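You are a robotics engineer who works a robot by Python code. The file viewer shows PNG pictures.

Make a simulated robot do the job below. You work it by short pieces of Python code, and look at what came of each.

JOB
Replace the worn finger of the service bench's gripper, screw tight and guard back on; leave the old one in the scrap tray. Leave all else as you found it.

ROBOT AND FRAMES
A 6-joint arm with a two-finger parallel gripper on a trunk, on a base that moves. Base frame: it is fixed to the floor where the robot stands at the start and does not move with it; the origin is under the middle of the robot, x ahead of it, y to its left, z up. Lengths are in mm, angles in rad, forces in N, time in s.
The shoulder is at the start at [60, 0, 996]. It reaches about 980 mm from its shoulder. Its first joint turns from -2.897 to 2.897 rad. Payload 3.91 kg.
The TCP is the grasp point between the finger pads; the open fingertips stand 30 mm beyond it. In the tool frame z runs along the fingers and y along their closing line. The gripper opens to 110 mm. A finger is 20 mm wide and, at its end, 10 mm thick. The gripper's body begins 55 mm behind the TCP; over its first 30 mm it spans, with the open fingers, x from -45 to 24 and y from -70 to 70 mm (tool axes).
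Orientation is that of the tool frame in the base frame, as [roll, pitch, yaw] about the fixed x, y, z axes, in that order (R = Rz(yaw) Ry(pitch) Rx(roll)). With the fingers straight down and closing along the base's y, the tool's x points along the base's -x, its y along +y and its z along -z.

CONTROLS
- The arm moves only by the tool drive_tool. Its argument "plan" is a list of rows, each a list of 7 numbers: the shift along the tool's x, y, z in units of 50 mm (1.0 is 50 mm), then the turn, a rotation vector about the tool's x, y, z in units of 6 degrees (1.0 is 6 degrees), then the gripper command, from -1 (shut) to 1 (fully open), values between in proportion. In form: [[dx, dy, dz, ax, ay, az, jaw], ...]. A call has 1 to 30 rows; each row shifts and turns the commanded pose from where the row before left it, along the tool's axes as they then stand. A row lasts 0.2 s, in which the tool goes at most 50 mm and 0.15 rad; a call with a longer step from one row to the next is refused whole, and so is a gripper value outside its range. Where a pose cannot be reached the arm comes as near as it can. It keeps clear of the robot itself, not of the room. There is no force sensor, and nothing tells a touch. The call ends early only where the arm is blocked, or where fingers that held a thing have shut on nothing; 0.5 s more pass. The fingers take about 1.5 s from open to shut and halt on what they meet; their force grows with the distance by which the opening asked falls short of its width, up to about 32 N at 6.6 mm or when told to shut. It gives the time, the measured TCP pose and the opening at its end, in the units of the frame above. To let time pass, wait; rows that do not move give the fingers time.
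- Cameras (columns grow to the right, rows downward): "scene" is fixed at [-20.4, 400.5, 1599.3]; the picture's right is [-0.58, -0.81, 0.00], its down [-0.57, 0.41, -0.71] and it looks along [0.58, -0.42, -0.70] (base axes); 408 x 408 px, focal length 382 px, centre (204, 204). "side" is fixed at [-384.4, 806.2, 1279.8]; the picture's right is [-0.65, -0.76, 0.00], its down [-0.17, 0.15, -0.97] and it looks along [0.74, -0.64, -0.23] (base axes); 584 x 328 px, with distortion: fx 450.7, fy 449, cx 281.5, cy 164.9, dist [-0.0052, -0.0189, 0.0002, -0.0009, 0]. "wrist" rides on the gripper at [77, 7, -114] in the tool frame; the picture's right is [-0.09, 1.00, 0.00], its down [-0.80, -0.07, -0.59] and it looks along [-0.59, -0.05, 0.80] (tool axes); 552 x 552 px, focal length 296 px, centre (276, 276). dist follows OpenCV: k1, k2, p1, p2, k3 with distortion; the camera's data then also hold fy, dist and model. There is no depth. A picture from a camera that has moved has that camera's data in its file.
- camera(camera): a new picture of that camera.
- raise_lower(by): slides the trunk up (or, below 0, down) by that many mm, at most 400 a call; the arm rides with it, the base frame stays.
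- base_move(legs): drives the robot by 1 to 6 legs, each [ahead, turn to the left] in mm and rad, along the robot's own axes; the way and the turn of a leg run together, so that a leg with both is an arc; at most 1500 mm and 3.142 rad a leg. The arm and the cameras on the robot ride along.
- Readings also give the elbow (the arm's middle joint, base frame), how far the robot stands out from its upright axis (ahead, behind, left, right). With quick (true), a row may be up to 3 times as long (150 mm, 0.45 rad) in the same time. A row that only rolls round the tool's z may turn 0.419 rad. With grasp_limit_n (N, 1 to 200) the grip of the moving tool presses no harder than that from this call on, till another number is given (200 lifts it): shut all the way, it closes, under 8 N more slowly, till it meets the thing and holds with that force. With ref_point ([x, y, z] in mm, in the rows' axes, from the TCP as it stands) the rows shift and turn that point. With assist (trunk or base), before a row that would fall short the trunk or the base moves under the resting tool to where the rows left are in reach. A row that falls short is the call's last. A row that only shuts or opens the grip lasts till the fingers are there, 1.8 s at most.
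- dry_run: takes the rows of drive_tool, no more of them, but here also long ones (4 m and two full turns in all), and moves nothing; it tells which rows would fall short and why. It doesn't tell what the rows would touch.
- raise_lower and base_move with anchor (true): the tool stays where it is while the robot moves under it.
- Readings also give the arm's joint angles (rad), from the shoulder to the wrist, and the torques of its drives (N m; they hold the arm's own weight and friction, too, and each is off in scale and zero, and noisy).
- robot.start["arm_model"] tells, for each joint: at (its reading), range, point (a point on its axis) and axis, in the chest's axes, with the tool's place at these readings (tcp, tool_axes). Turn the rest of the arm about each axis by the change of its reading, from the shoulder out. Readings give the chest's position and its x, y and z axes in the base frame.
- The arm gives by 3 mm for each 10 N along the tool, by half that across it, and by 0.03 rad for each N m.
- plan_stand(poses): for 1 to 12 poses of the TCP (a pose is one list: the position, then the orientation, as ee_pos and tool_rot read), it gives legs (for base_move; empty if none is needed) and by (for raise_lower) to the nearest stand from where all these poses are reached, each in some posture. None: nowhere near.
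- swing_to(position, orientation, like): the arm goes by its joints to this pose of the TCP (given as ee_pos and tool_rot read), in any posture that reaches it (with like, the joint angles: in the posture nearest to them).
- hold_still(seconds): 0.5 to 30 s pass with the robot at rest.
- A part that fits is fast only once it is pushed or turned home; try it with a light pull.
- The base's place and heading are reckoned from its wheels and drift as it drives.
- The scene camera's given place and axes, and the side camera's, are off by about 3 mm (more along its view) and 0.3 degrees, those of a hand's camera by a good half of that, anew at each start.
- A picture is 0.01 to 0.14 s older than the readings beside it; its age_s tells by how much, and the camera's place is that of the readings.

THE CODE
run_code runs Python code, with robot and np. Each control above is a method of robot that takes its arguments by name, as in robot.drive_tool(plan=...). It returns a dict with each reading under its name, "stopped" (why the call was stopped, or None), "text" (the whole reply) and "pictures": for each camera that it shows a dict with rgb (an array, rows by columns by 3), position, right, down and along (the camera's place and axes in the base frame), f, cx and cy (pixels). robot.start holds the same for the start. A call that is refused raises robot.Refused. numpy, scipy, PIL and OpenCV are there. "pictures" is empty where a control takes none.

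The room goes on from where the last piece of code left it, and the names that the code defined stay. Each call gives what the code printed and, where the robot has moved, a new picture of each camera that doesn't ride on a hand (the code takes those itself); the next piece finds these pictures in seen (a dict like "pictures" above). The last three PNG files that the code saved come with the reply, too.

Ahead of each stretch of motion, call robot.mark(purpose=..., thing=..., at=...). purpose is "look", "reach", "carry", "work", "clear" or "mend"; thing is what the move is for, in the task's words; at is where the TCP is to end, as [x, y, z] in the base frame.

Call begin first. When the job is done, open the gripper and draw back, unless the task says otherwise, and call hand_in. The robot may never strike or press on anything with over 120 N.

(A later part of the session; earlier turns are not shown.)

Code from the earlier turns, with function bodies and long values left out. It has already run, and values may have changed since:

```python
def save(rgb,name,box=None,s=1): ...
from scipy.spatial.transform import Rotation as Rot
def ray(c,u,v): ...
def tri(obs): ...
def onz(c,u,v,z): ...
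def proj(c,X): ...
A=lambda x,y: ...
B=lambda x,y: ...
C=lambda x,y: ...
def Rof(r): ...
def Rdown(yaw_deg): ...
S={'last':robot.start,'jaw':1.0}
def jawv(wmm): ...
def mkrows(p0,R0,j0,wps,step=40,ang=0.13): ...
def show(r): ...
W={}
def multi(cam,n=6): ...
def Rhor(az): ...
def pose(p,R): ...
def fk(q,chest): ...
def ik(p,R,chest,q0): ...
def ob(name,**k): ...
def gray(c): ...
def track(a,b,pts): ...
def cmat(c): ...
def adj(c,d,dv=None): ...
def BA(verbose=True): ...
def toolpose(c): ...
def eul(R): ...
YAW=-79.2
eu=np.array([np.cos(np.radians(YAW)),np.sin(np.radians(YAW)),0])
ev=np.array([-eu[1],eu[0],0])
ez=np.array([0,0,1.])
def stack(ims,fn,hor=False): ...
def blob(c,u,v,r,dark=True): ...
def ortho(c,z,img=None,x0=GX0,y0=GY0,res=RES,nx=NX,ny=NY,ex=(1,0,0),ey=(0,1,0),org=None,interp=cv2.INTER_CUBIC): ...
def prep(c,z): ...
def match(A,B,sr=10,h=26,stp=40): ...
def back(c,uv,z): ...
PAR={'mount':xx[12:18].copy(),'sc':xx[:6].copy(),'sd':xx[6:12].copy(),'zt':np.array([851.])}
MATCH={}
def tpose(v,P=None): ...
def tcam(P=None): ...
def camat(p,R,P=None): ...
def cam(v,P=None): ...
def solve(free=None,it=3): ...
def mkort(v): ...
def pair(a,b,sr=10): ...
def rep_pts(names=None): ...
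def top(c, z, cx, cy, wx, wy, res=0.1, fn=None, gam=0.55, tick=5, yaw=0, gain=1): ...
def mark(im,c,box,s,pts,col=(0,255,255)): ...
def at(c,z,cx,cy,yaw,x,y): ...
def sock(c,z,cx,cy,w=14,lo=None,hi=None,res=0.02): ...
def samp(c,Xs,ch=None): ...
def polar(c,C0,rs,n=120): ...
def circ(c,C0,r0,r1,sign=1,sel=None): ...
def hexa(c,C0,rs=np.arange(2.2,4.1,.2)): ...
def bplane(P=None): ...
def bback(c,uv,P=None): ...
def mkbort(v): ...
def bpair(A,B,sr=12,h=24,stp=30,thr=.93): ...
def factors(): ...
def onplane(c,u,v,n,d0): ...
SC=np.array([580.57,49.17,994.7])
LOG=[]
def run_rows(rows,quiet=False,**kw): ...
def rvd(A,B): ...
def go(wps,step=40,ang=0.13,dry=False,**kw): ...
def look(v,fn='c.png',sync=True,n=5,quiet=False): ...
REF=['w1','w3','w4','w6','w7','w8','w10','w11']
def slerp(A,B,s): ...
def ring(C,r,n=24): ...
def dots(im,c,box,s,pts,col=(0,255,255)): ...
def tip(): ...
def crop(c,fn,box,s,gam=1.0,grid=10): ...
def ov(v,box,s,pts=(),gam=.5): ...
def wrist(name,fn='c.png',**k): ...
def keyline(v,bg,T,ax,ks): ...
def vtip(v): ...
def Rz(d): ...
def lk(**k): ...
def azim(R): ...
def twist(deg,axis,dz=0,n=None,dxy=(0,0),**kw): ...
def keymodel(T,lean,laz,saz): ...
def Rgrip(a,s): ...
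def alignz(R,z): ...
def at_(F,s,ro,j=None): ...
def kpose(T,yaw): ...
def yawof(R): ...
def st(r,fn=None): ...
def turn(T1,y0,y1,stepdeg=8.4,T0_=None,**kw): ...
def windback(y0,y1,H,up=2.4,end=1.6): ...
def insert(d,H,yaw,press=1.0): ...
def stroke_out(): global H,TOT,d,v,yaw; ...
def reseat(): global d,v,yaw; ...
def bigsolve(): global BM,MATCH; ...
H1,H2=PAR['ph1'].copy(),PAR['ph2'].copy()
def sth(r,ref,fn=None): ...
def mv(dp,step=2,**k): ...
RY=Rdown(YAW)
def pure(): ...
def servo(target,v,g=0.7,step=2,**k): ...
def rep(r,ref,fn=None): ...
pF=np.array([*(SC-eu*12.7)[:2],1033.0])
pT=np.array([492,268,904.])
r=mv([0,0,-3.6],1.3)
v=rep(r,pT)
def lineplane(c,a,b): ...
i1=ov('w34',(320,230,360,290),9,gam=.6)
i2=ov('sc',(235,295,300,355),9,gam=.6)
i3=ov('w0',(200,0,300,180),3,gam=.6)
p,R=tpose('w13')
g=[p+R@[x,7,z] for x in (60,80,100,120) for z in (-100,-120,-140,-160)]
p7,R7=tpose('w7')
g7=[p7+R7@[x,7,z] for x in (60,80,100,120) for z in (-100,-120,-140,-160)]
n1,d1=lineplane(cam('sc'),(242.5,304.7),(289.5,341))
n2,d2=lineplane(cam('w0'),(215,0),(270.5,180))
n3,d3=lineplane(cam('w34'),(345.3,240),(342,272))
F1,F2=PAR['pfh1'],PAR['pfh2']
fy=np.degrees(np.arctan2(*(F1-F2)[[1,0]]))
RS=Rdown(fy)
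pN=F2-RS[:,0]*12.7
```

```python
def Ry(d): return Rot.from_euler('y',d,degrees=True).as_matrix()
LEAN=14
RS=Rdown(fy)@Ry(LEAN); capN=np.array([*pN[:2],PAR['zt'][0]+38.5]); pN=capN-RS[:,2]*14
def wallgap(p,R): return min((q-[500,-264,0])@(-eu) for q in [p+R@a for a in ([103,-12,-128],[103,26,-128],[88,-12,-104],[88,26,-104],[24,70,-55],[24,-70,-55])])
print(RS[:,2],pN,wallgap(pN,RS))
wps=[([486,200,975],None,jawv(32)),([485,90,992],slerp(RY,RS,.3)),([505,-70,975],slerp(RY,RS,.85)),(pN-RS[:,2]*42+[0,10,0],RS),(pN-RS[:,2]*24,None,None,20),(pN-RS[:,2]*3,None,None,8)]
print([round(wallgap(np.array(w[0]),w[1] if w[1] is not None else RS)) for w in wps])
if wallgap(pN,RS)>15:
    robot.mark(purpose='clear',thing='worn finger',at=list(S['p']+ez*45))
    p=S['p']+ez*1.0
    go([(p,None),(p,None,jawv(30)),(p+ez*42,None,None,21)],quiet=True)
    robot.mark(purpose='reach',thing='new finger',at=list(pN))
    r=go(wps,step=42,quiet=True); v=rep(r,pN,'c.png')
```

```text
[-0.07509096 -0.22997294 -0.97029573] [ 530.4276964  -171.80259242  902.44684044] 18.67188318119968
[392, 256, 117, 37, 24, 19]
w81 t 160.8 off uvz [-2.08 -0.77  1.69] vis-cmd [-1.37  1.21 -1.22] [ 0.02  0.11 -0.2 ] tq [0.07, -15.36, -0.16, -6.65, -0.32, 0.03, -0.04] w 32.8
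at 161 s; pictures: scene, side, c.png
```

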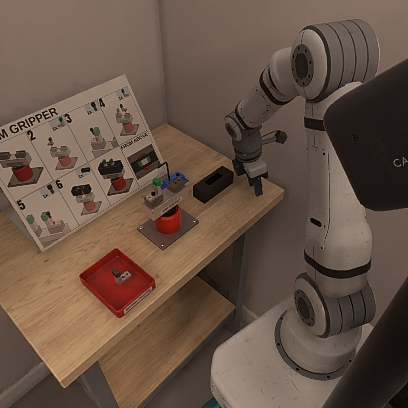

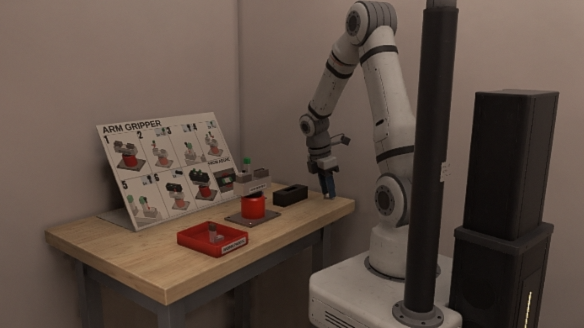

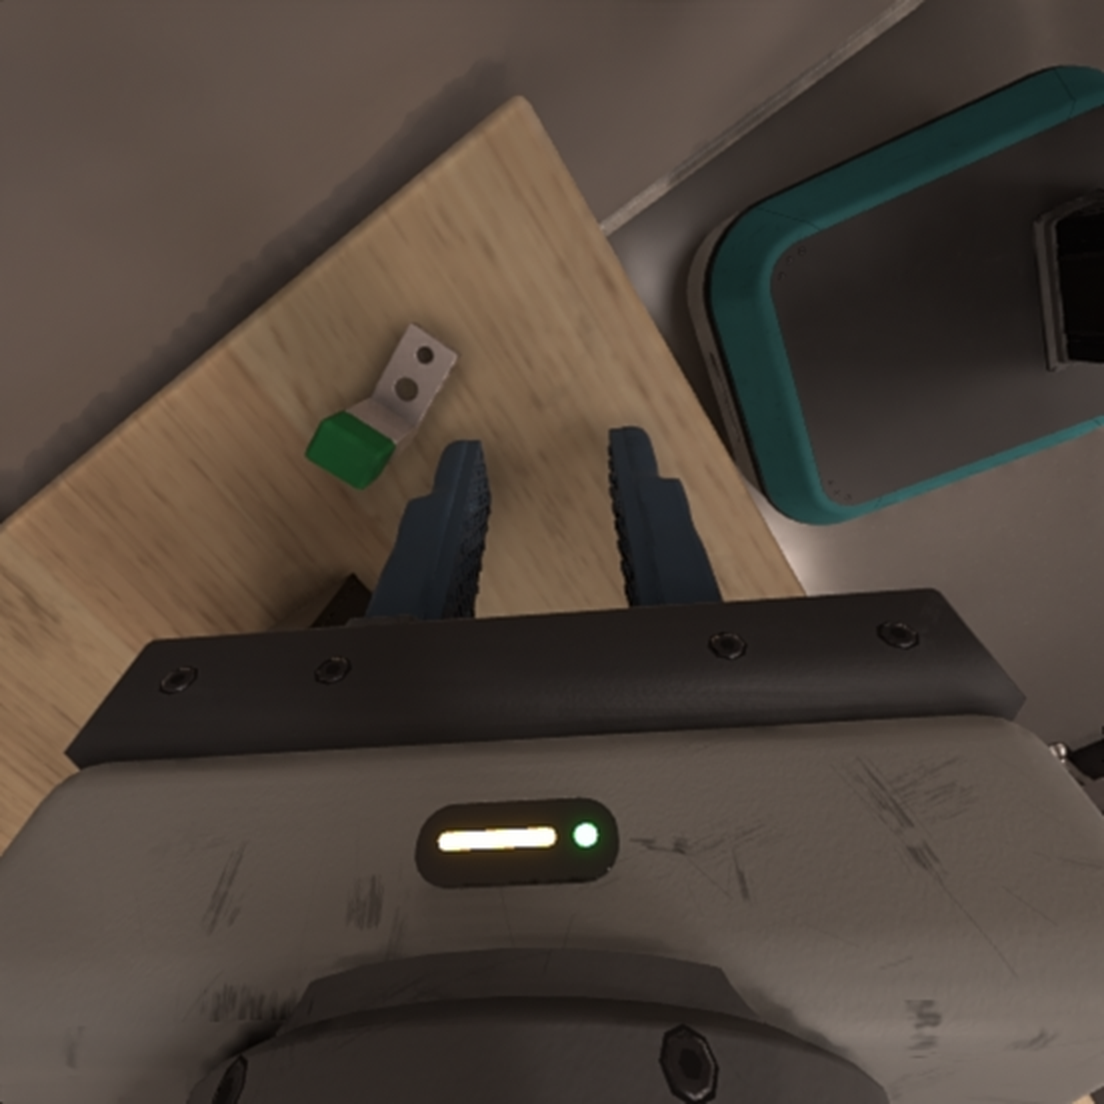

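```python
c=cam(v)
a1=blob(c,212.6,177.4,7);a2=blob(c,203.3,194.3,8); N1=onz(c,*a1,858.2);N2=onz(c,*a2,858.2); print(N1,N2,np.linalg.norm(N1-N2),np.degrees(np.arctan2(*(N1-N2)[[1,0]])))
W['sc81']=multi('scene',6);W['sd81']=multi('side',6)
old=[F1,F2,capN+ez*8]
stack([stack([ov(a,(315,178,345,210),7,old,.6) for a in ('sd','sd7','sd13','sd32','sdx','sd81')],'a.png',True),
stack([ov(a,(240,170,270,205),7,old,.6) for a in ('sc','sc7','sc13','sc32','scx','sc81')],'a.png',True)],'a.png')
stack([ov('w34',(400,190,460,240),7,old),ov('w36',(415,205,475,255),7,old),ov('w58',(0,0,552,320),1,old)],'b.png',True);
for e in LOG[-2:]: print(len(e[0]),e[1]['text'])
```

```text
[ 548.4 -216.5  858.2] [ 558.  -210.2  858.2] 11.482595525402807 -146.72511201516508
4 time_s: 157.0
ee_pos: [491.6, 268.6, 947.1]
tool_rot: [-3.138, 0.002, -1.389]
width: 29.8
joint angles: [-0.651, 0.269, 0.0, 2.037, -0.002, 0.833, -1.101]
joint torques: [-0.39, -13.99, -0.3, -7.91, -0.1, 0.04, -0.05]
elbow: [252.7, 85.1, 1372.0]
joints allow a turn about the tool's z of: [4.014, -1.92]
trunk travel left (down, up): [-421.0, 189.0]
robot x, y, heading: [80.4, 1.0, 0.001]
stands out: [472.0, 260.0, 326.0, 263.0]
chest position: [79.5, 0.3, 996.7]
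chest axes: [[1.0, -0.0004, 0.0], [0.0004, 1.0, 0.0], [0.0, 0.0, 1.0]]
17 time_s: 160.8
ee_pos: [528.4, -169.5, 903.5]
tool_rot: [3.14, -0.244, -1.891]
width: 32.8
joint angles: [0.295, 0.316, 0.0, 2.136, -0.37, 0.73, -1.265]
joint torques: [0.07, -15.36, -0.16, -6.65, -0.32, 0.03, -0.04]
elbow: [292.4, -45.8, 1365.3]
joints allow a turn about the tool's z of: [4.189, -1.745]
trunk travel left (down, up): [-421.0, 189.0]
robot x, y, heading: [80.4, 1.0, 0.001]
stands out: [519.0, 260.0, 263.0, 263.0]
chest position: [79.7, 0.3, 996.7]
chest axes: [[1.0, -0.0003, -0.0002], [0.0003, 1.0, 0.0], [0.0002, 0.0, 1.0]]
at 161 s; pictures: a.png, b.png
```

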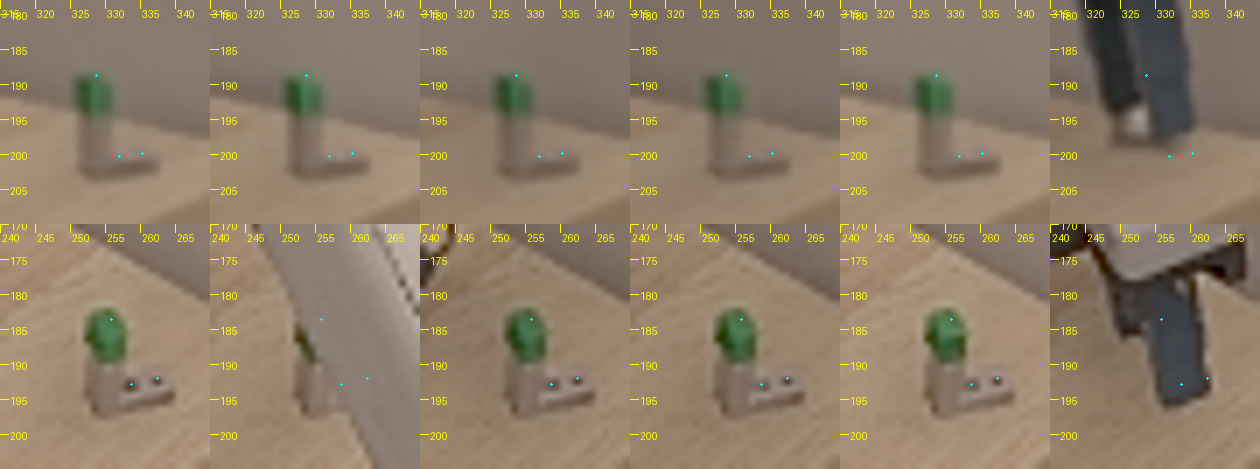

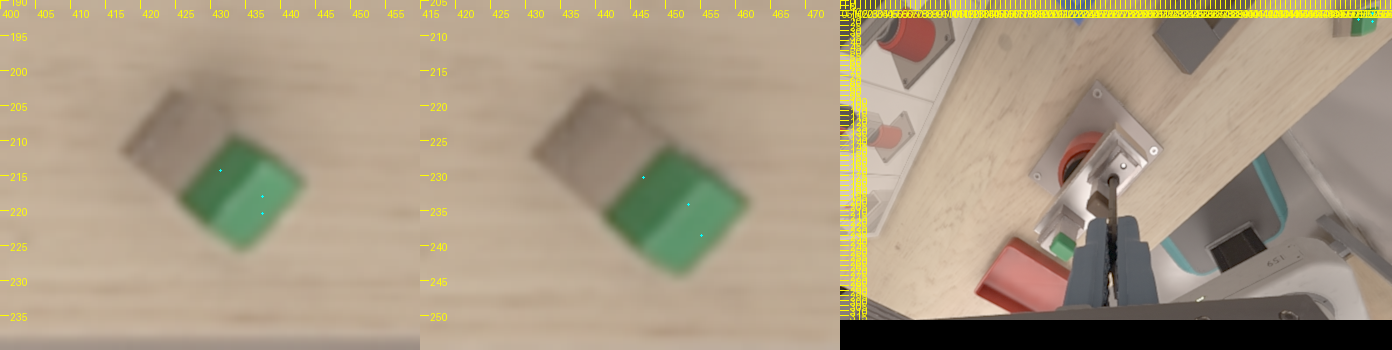

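```python
fy2=-146.7; fd=np.array([np.cos(np.radians(fy2)),np.sin(np.radians(fy2)),0])
capN=N2-fd*12.9; capN[2]=PAR['zt'][0]+38.5
stack([top(c,z,*N2[:2],36,50,res=0.08,yaw=fy2+90,gam=.5) for z in (858.2,896.8)],'a.png',True)
RS2=Rdown(fy2-90)@Ry(-20); pN2=capN-RS2[:,2]*17
def wallgap(p,R): return min((q-[500,-264,0])@(-eu) for q in [p+R@a for a in ([103,-12,-128],[103,26,-128],[88,-12,-104],[88,26,-104],[24,70,-55],[24,-70,-55],[-24,70,-55],[-24,-70,-55],[-45,25,-55],[-45,-25,-55],[-40,40,-205],[40,-40,-205],[40,40,-205],[-40,-40,-205])])
pa=S['p']-S['R'][:,2]*55; pb=pN2-RS2[:,2]*55
print(RS2[:,2].round(2),pN2,wallgap(pN2,RS2),[round(wallgap(pa+(pb-pa)*t,slerp(RS,RS2,t))) for t in np.linspace(0,1,9)])
wps=[(pa,None,None,14),(pb,RS2,jawv(34))]
r=go(wps+[(pN2,None)],ang=.14,dry=True)
```

```text
[ 0.19 -0.29 -0.94] [ 565.58970829 -198.25793544  904.83747483] 21.032092776805936 [31, 39, 28, 24, 24, 19, 20, 27, 38]
23 every row is in reach
at 161 s; pictures: scene, side, a.png
```

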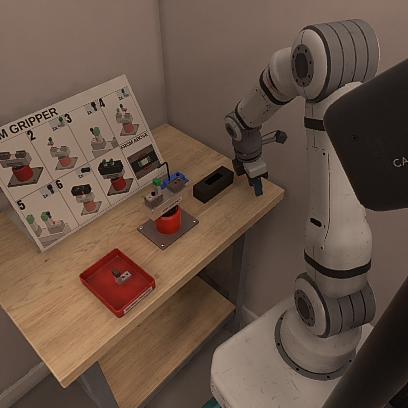

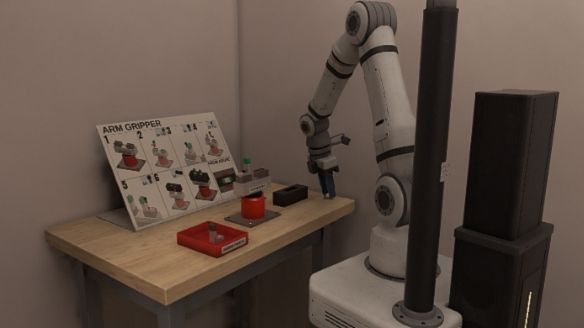

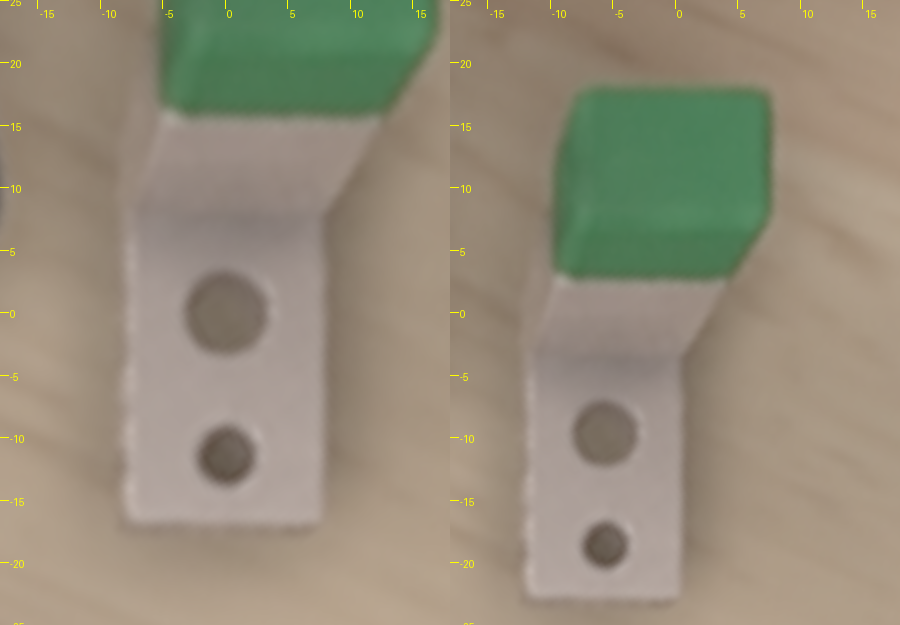

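```python
capN=N2-fd*12.6; capN[2]=PAR['zt'][0]+38.5; pN2=capN-RS2[:,2]*17; pb=pN2-RS2[:,2]*50
robot.mark(purpose='mend',thing='new finger',at=list(pN2))
r=go([(pa,None,None,14),((pa+pb)/2-eu*14+ez*3,slerp(RS,RS2,.5)),(pb,RS2,jawv(34))],ang=.135,quiet=True); v=rep(r,pb,'c.png')
c=cam(v); stack([top(c,z,*N2[:2],36,50,res=0.08,yaw=fy2+90,gam=.5) for z in (858.2,896.8)],'a.png',True);
```

```text
w82 t 165.7 off uvz [-0.78 -0.49  0.04] vis-cmd [-0.63  0.68  0.04] [ 0.16  0.1  -0.22] tq [-0.09, -12.91, -0.3, -7.7, -0.27, -0.22, -0.07] w 32.8
at 166 s; pictures: scene, side, c.png, a.png
```

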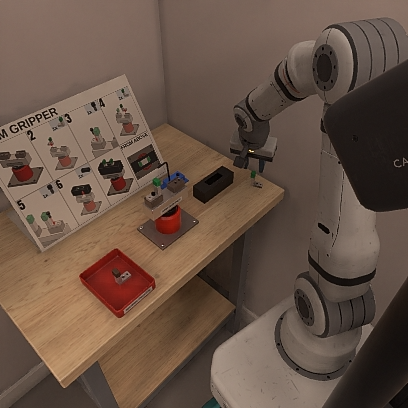

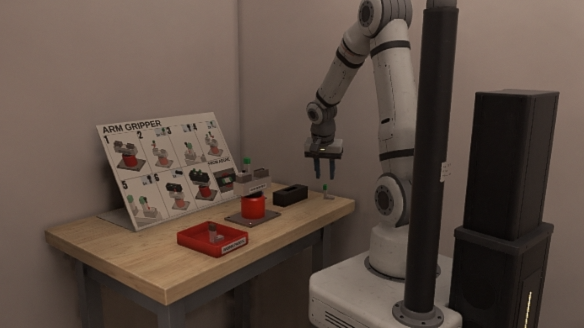

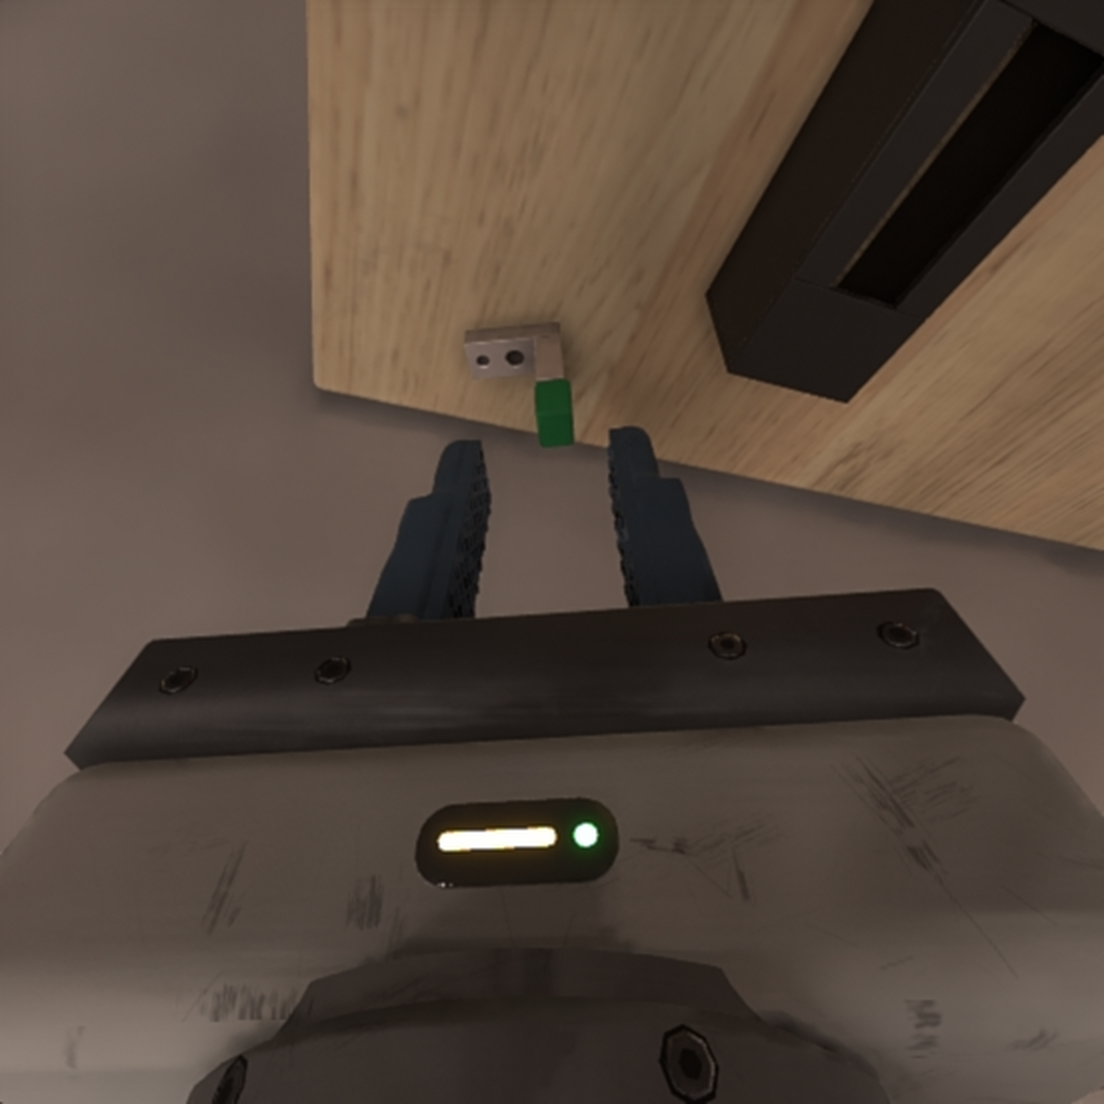

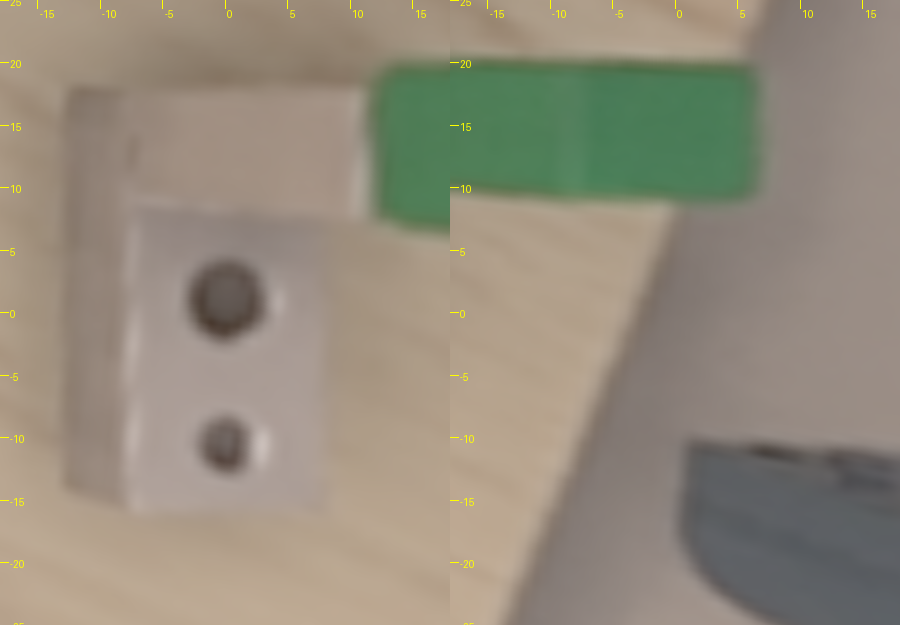

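```python
print({k:len(m[0]) for k,m in MATCH.items() if 'w81' in k or 'w82' in k})
for rep_ in range(2):
    for a in ('w0','w81','w82','w36'): mkort(a)
    print([pair(a,b) for a,b in (('w0','w81'),('w0','w82'),('w81','w82'),('w36','w81'),('w36','w82'),('w34','w81'),('w34','w82'),('w6','w81'),('w6','w82'))])
    ob('n1',w81=a1,w82=blob(W['w82'],241.5,179.8,6)); ob('n2',w81=a2,w82=blob(W['w82'],257.4,178.6,7))
    s=solve(['vw81','vw82','pn1','pn2'])
REF+=['w81','w82']; mkort('w81');mkort('w82')
rep_pts(['n1','n2']); print(s['vw81'][:3],s['vw82'][:3],tpose('w82')[0]-S['p'])
N1,N2=PAR['pn1'].copy(),PAR['pn2'].copy(); print(np.degrees(np.arctan2(*(N1-N2)[[1,0]])))
stack([top(cam(a),z,*N2[:2],30,50,res=0.1,yaw=fy2+90,gam=.5) for z in (858.2,896.8) for a in ('w81','w82')],'a.png',True);
```

```text
{('w42', 'w82'): 25, ('w34', 'w82'): 12, ('w1', 'w82'): 13, ('w6', 'w82'): 8, ('w7', 'w82'): 11}
[0, 0, 4, 0, 8, 0, 12, 0, 9]
[0, 0, 5, 0, 8, 0, 12, 0, 9]
n1 [ 549.22 -216.15  858.01] {'w81': 0.1, 'w82': 0.1}
n2 [ 558.94 -209.72  858.09] {'w81': 0.0, 'w82': 0.0}
[0.12106077 0.15699176 0.23922808] [0.04013545 0.11255728 0.13075688] [-0.62654285  0.64869946  0.045595  ]
-146.50621356036208
at 166 s; pictures: a.png
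```

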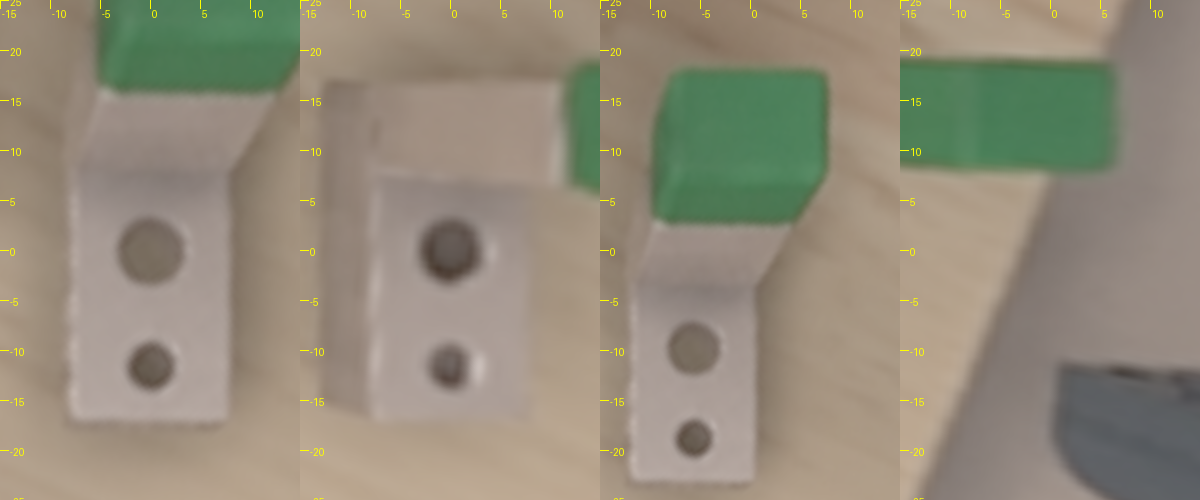

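```python
capN=N2-fd*13.4; capN[2]=PAR['zt'][0]+38.5; pN2=capN-RS2[:,2]*17
robot.mark(purpose='reach',thing='new finger',at=list(pN2))
e=0.6*(tpose(v)[0]-S['p'])
r=go([(pN2-e-RS2[:,2]*12,None,jawv(26),13),(pN2-e,None,jawv(22),6),(pN2-e,None)],quiet=True); v=rep(r,pN2)
e=RS2.T@(tpose(v)[0]-pN2); print(e, onz(cam(v),*blob(W[v],*proj(cam(v),N1),6),858.05)-N1)
if abs(e[1])>0.6: r=servo(pN2,v); v=rep(r,pN2)
vN0=v
r=go([(S['p'],None,-1)],quiet=True); v=rep(r,pN2,'c.png'); vN=v
stack([ov(a,(205,165,325,290),5,ring(N1,2.3,12)+ring(N2,3.3,12)) for a in (vN0,vN)],'a.png',True);
```

```text
w83 t 166.9 off uvz [-2.57 -1.21  1.58] vis-cmd [-2.05  2.69  1.61] [-0.11 -0.22 -0.06] tq [-0.15, -15.25, -0.17, -7.12, -0.28, -0.23, -0.01] w 21.8 
[ 2.12798367 -0.13538541 -2.45576049] [ 0.08394989  0.05004302 -0.00739284]
w84 t 167.7 off uvz [-2.1  -1.01  0.7 ] vis-cmd [-1.76  2.26  0.73] [-0.14 -0.2  -0.07] tq [-0.42, -14.69, -0.07, -7.11, -0.28, -0.18, -0.03] w 10.8
at 168 s; pictures: scene, side, c.png, a.png
```

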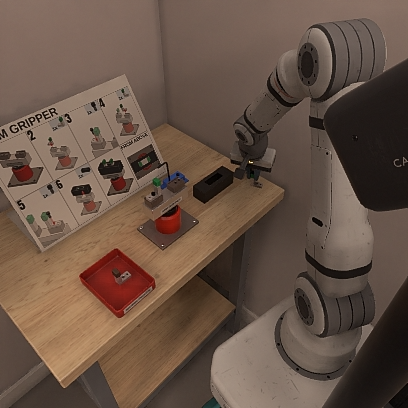

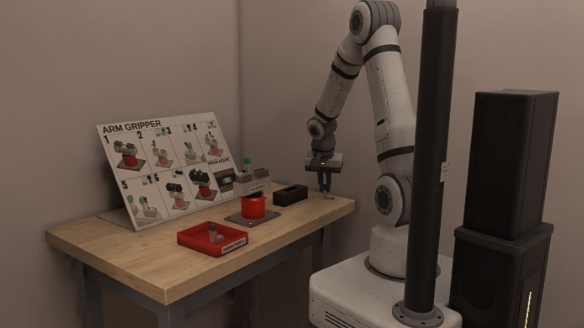

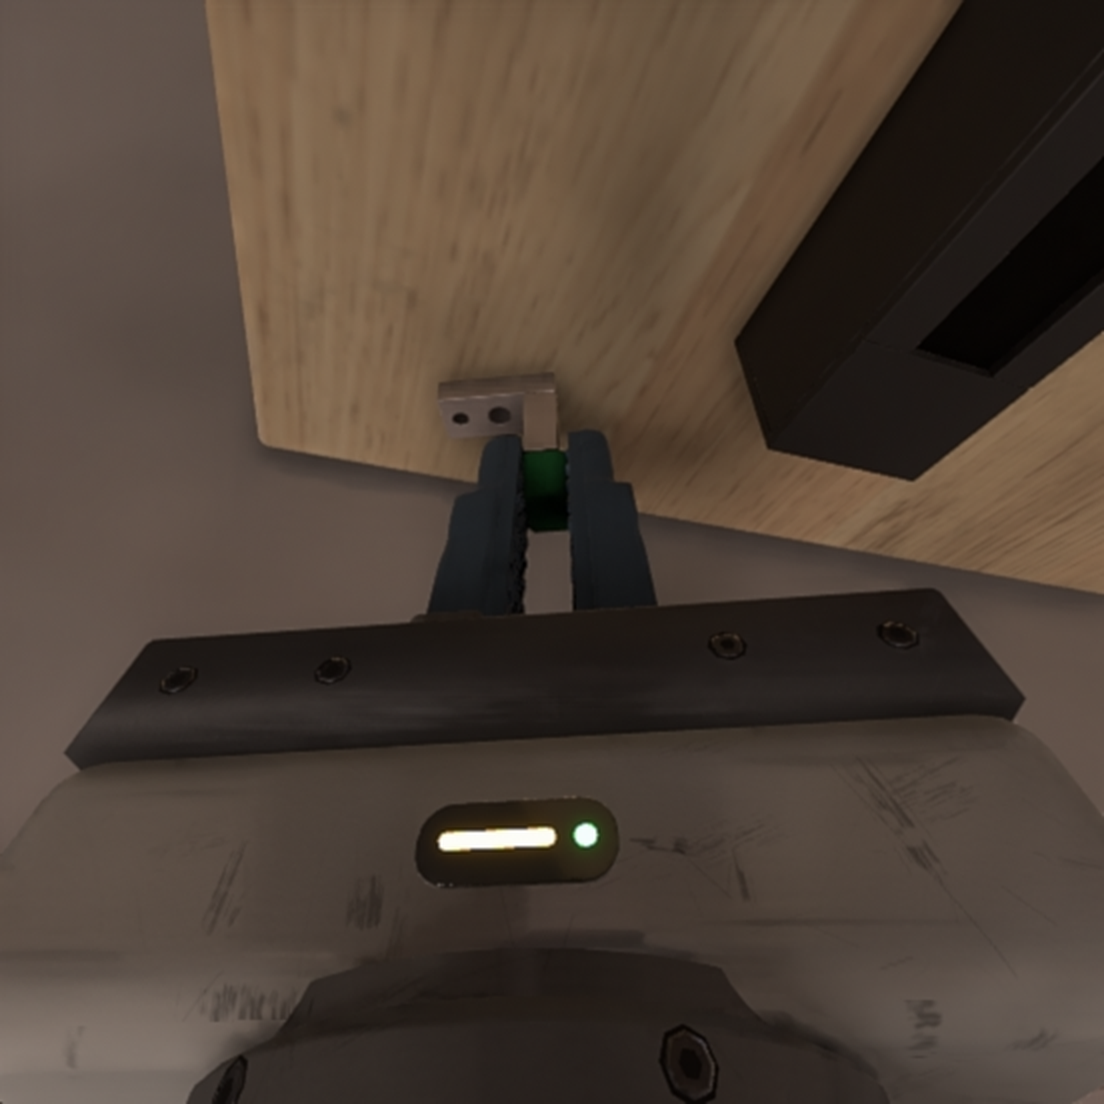

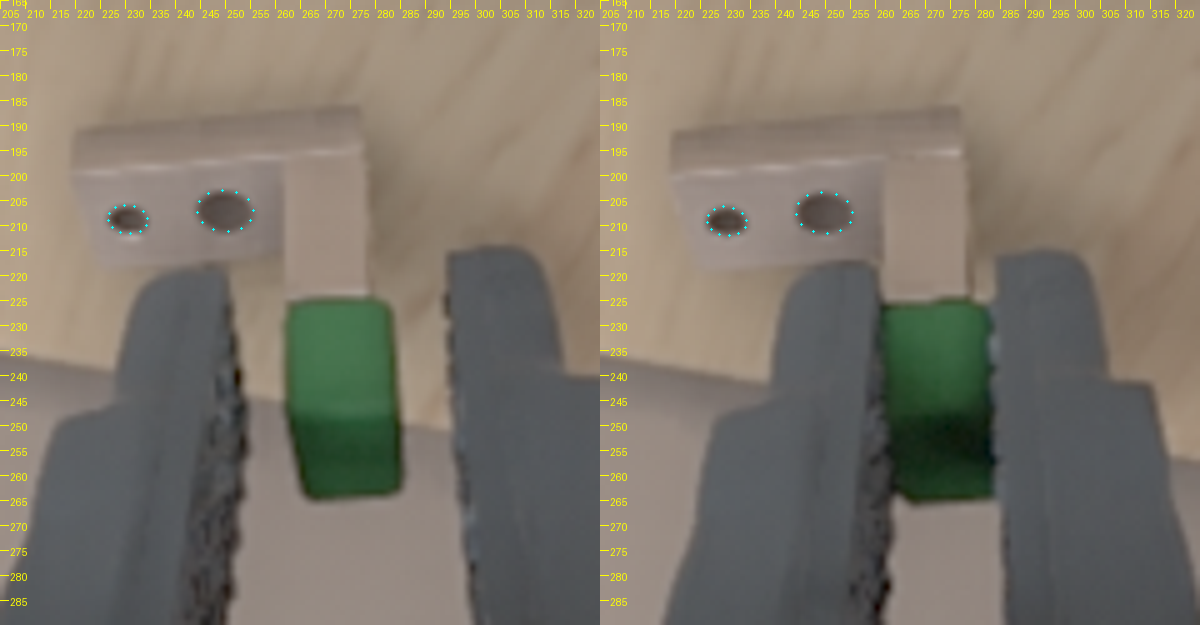

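```python
def holes(vv):
    return blob(W[vv],230.4,209,6),blob(W[vv],250,207.5,7)
b1,b2=holes(vN); c=cam(vN); M1=onplane(c,*b1,ez,858.05);M2=onplane(c,*b2,ez,858.05); py=np.degrees(np.arctan2(*(M1-M2)[[1,0]])); print(M1-N1,M2-N2,py)
p,R=tpose(vN); py=(py+(-146.6))/2
PT=R.T@(M2-p); PR=R.T@Rz(py)
def ppose(P0,yaw): R=Rz(yaw)@PR.T; return (np.array(P0,float)-R@PT,R)
PS=np.array([SC[0],SC[1],988.5])
def stp(r,fn=None):
    v=lk(quiet=True,fn=fn); p,R=tpose(v); e=p+R@PT-PS; ec=S['p']+S['R']@PT-PS
    print(v,'t',r['time_s'],'part uvz',np.round([e@eu,e@ev,e[2]],2),'cmd',np.round([ec@eu,ec@ev,ec[2]],2),'rot',rvd(R@PR,Rz(YAW)),'tq',r['joint torques'],'w',r['width'],'slip',(np.array(holes(v))-[b1,b2]).round(1).ravel(),r['stopped'] or ''); return v,e
robot.mark(purpose='carry',thing='new finger',at=list(ppose(PS,YAW)[0]))
r=go([(S['p']+ez*10,None,None,5),(S['p']+ez*45-eu*12,None,None,18),ppose([562,-130,965],-125),ppose([578,-30,1003],-92),ppose(PS+ez*20+eu*22,YAW),(*ppose(PS+ez*12,YAW),None,8),(ppose(PS+ez*12,YAW))],step=28,ang=.12,quiet=True); v,e=stp(r,'c.png')
ov(v,(205,150,325,270),7,ring(PS,3.3,12)+ring(PS+eu*11.5,2.3,12)+ring(PS-ez*8.2,3,12)).save('a.png')
```

```text
[-0.0030566   0.03799953  0.04260716] [-0.0057953  -0.1253054  -0.03949034] -147.1733778575847
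w85 t 171.8 part uvz [ 2.13  0.38 12.27] cmd [-0. -0. 12.] rot [-0.11  0.11 -0.13] tq [0.45, -9.58, -0.14, -9.04, -0.01, -0.43, -0.09] w 10.7 slip [0.5 0.1 0.4 0. ]
at 172 s; pictures: scene, side, c.png, a.png
```

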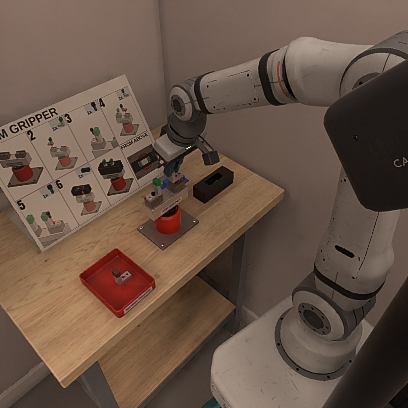

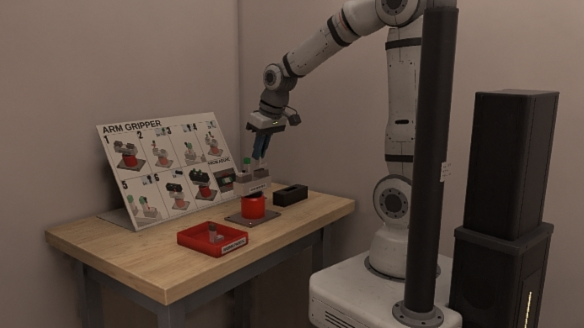

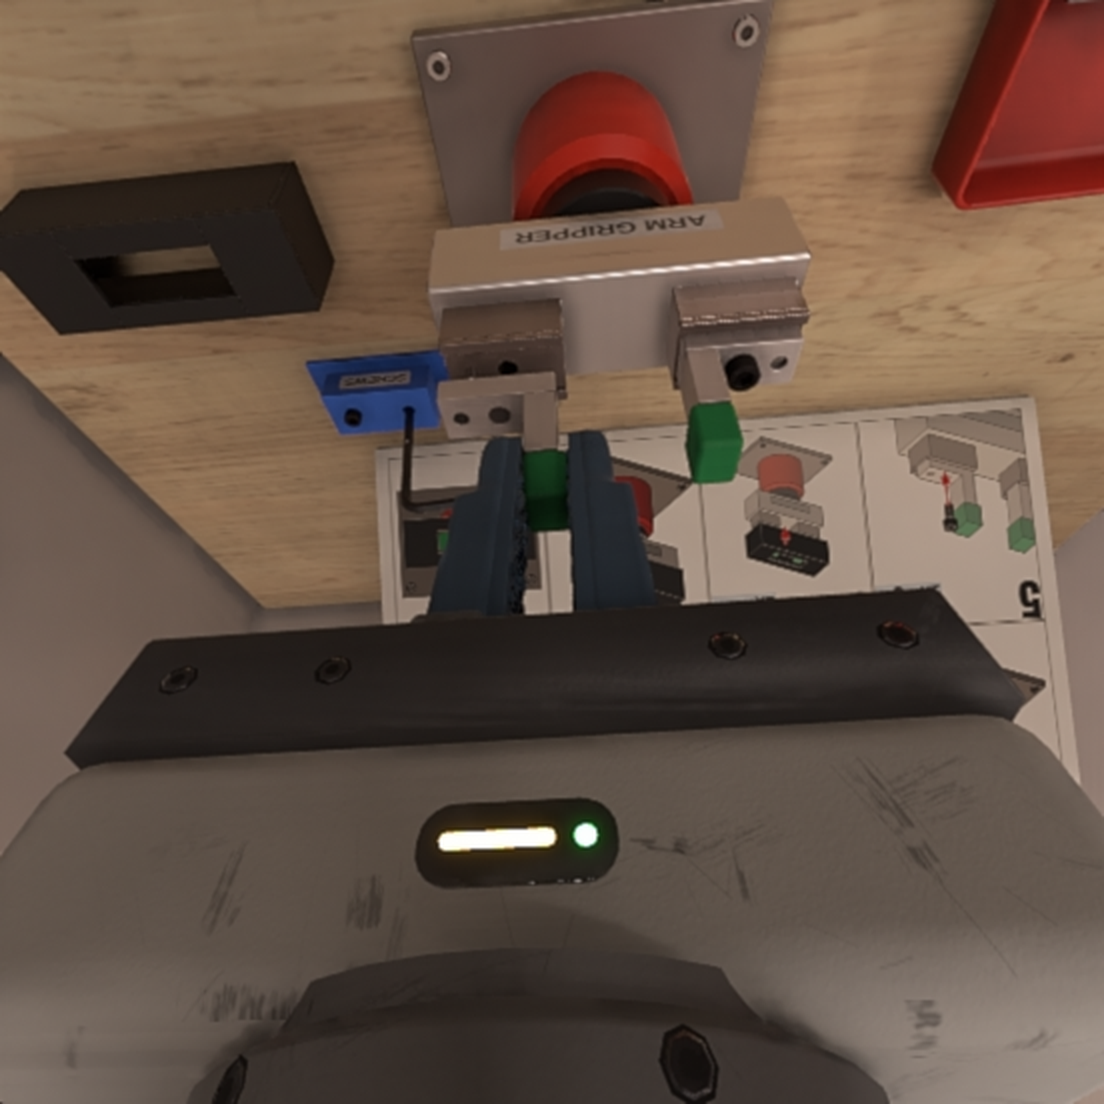

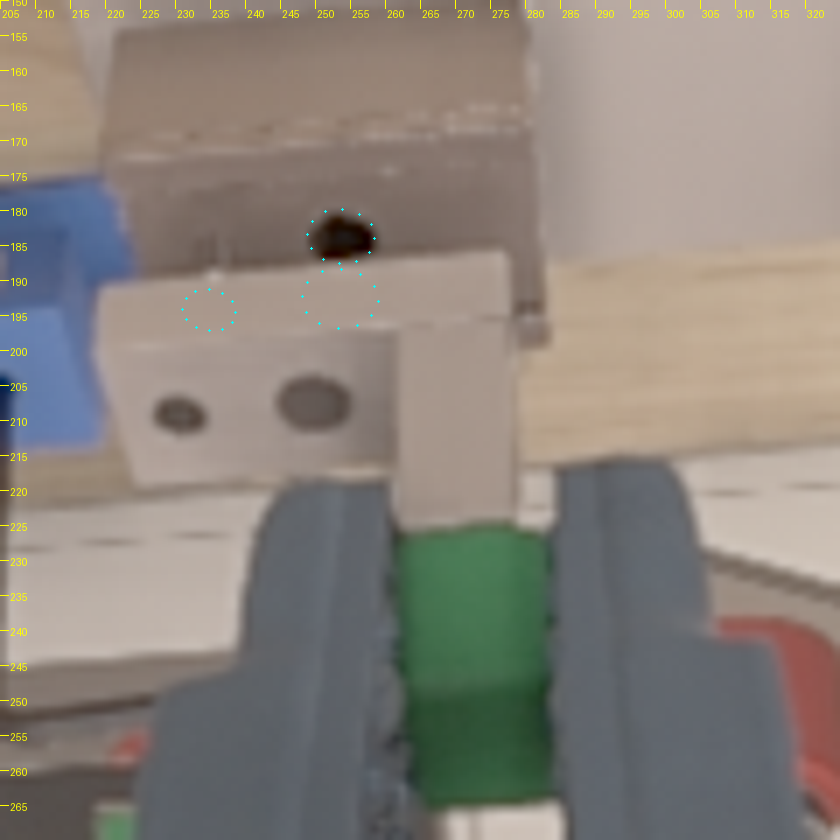

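```python
PT=PT+[0,0.25,0]; b1,b2=holes(v); p,R=tpose(v); e=p+R@PT-PS
r=mv([-.75*e[0],-.75*e[1],8.5-e[2]],2); v,e=stp(r)
if np.hypot(e[0],e[1])>0.8: r=mv([-.7*e[0],-.7*e[1],7.8-e[2]],2); v,e=stp(r)
q=S['p']+[-.6*e[0],-.6*e[1],-0.8]
r=go([(q,None),(q+ez*(4.5-e[2]+.8),None,None,1.2)],quiet=True); v,e=stp(r)
ov(v,(205,150,325,270),7,ring(PS,3.3,12)+ring(PS+eu*11.5,2.3,12)).save('a.png')
```

```text
w86 t 172.7 part uvz [-2.16 -0.18  9.1 ] cmd [-1.66 -0.28  8.23] rot [-0.04  0.15 -0.09] tq [0.01, -9.21, -0.2, -8.69, 0.01, -0.49, -0.09] w 10.7 slip [0.  0.1 0.1 0. ] 
w87 t 173.1 part uvz [-1.25 -0.61  7.3 ] cmd [-0.15 -0.16  6.93] rot [-0.02  0.17 -0.09] tq [-0.24, -9.24, -0.26, -9.37, -0.08, -0.32, -0.03] w 10.7 slip [-0.1  0.   0.1  0. ] 
w88 t 174.0 part uvz [-0.22  0.27  5.22] cmd [0.6  0.21 4.13] rot [-0.07  0.18 -0.13] tq [0.15, -9.2, -0.06, -9.47, -0.01, -0.45, -0.09] w 10.7 slip [-0.1  0.   0.1  0. ]
at 174 s; pictures: scene, side, a.png
```

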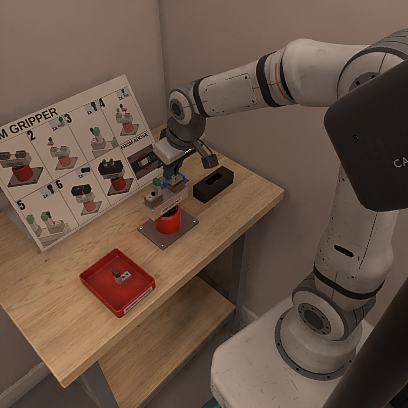

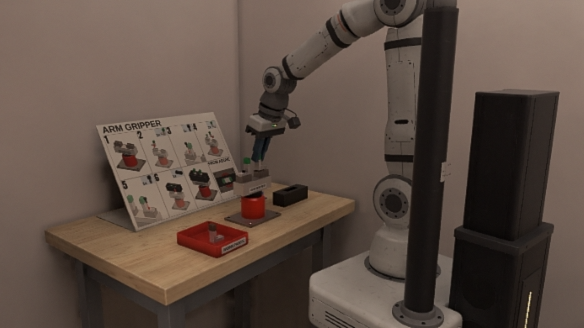

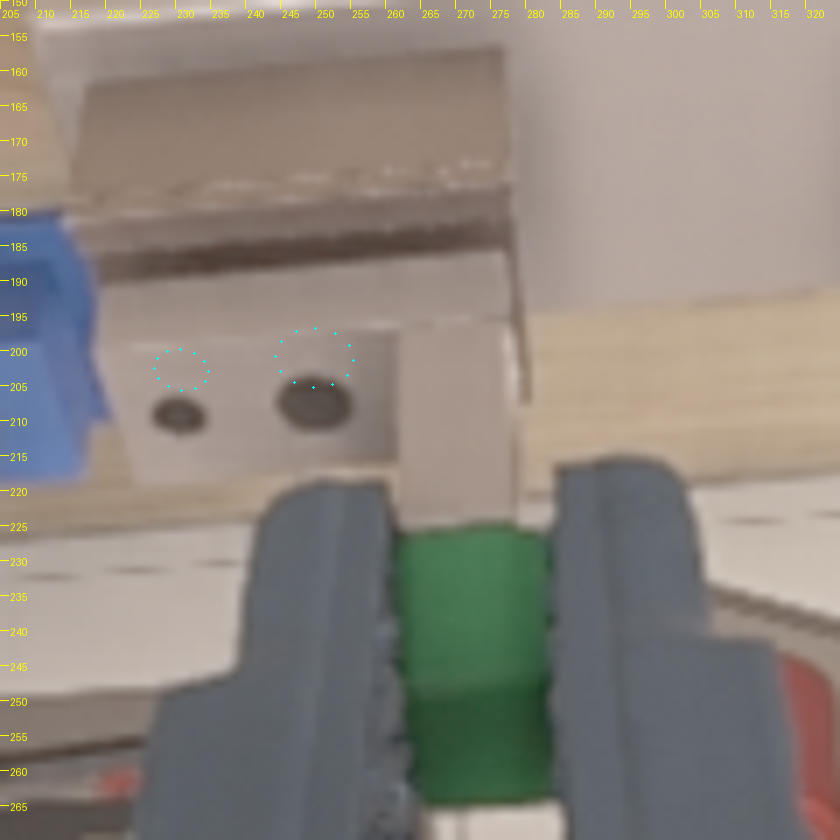

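```python
for i in range(3):
    z0=e[2]; r=mv([-.4*e[0],-.4*e[1],-min(3,e[2]+1.2)],1.1); v,e=stp(r)
    if r['joint torques'][3]>-8.2: break
ov(v,(205,150,325,270),7,ring(PS,3.3,12)+ring(PS+eu*11.5,2.3,12)).save('a.png')
```

```text
w89 t 174.9 part uvz [-0.06  0.26  2.27] cmd [0.69 0.1  1.13] rot [-0.03  0.16 -0.12] tq [-0.35, -9.39, -0.22, -9.15, -0.05, -0.41, -0.05] w 10.7 slip [-0.  0.  0.  0.] 
w90 t 175.7 part uvz [-0.01  0.19  0.28] cmd [ 0.72 -0.   -1.87] rot [-0.05  0.05 -0.08] tq [0.73, -8.54, -0.23, -7.09, -0.2, 0.01, -0.05] w 10.7 slip [-0.   0.5  0.1  0. ]
at 176 s; pictures: scene, side, a.png
```

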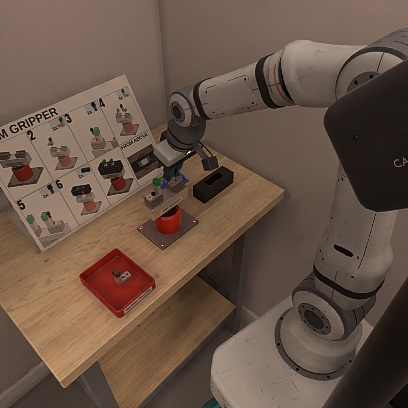

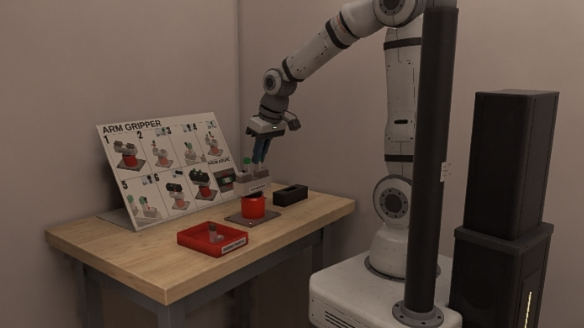

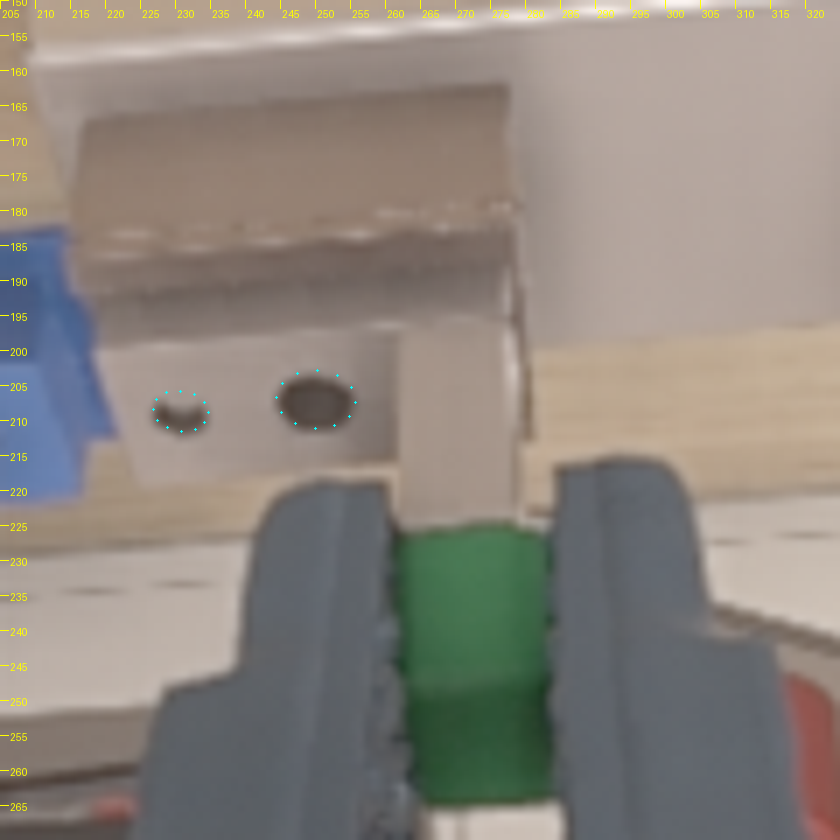

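```python
robot.mark(purpose='work',thing='new finger',at=list(S['p']))
r=mv([0,0,-2],1); v,e=stp(r)
robot.mark(purpose='clear',thing='new finger',at=list(S['p']-S['R'][:,2]*40))
p=S['p']+ez*3.0; zt_=S['R'][:,2].copy()
go([(p,None,None,1.5),(p,None,jawv(20)),(p-zt_*12,None),(p-zt_*40,None,None,14)],quiet=True)
KT=np.array([-6.2,0.0,30.0]); pS2=kpose(H1+ez*0.7,YAW)[0]
robot.mark(purpose='reach',thing='screw',at=list(pS2))
r=go([([650,-15,1045],slerp(S['R'],RY,.65)),(pS2+ez*95+eu*4,RY),(pS2+ez*25,None,None,24),(pS2+ez*9,None,None,8)],step=26,quiet=True); v=rep(r,pS2,'c.png')
W['scx']=multi('scene',6)
stack([ov(v,(245,205,305,270),12,ring(H1+ez*6,4.85),.45),ov('scx',(145,160,195,205),16)],'a.png',True);
```

```text
w91 t 176.4 part uvz [ 0.1  -0.12  0.25] cmd [ 0.72 -0.   -3.87] rot [-0.15 -0.14 -0.08] tq [-0.38, -4.67, -0.07, -4.34, -0.2, 0.29, 0.03] w 10.7 slip [-0.1  0.7  0.1  0. ] 
w92 t 182.2 off uvz [-0.63 -0.93 10.51] vis-cmd [-1.03  0.44  1.51] [-0.02  0.12 -0.27] tq [-0.72, -21.06, -0.08, -8.43, -0.08, 0.05, 0.0] w 19.8
at 182 s; pictures: scene, side, c.png, a.png
```

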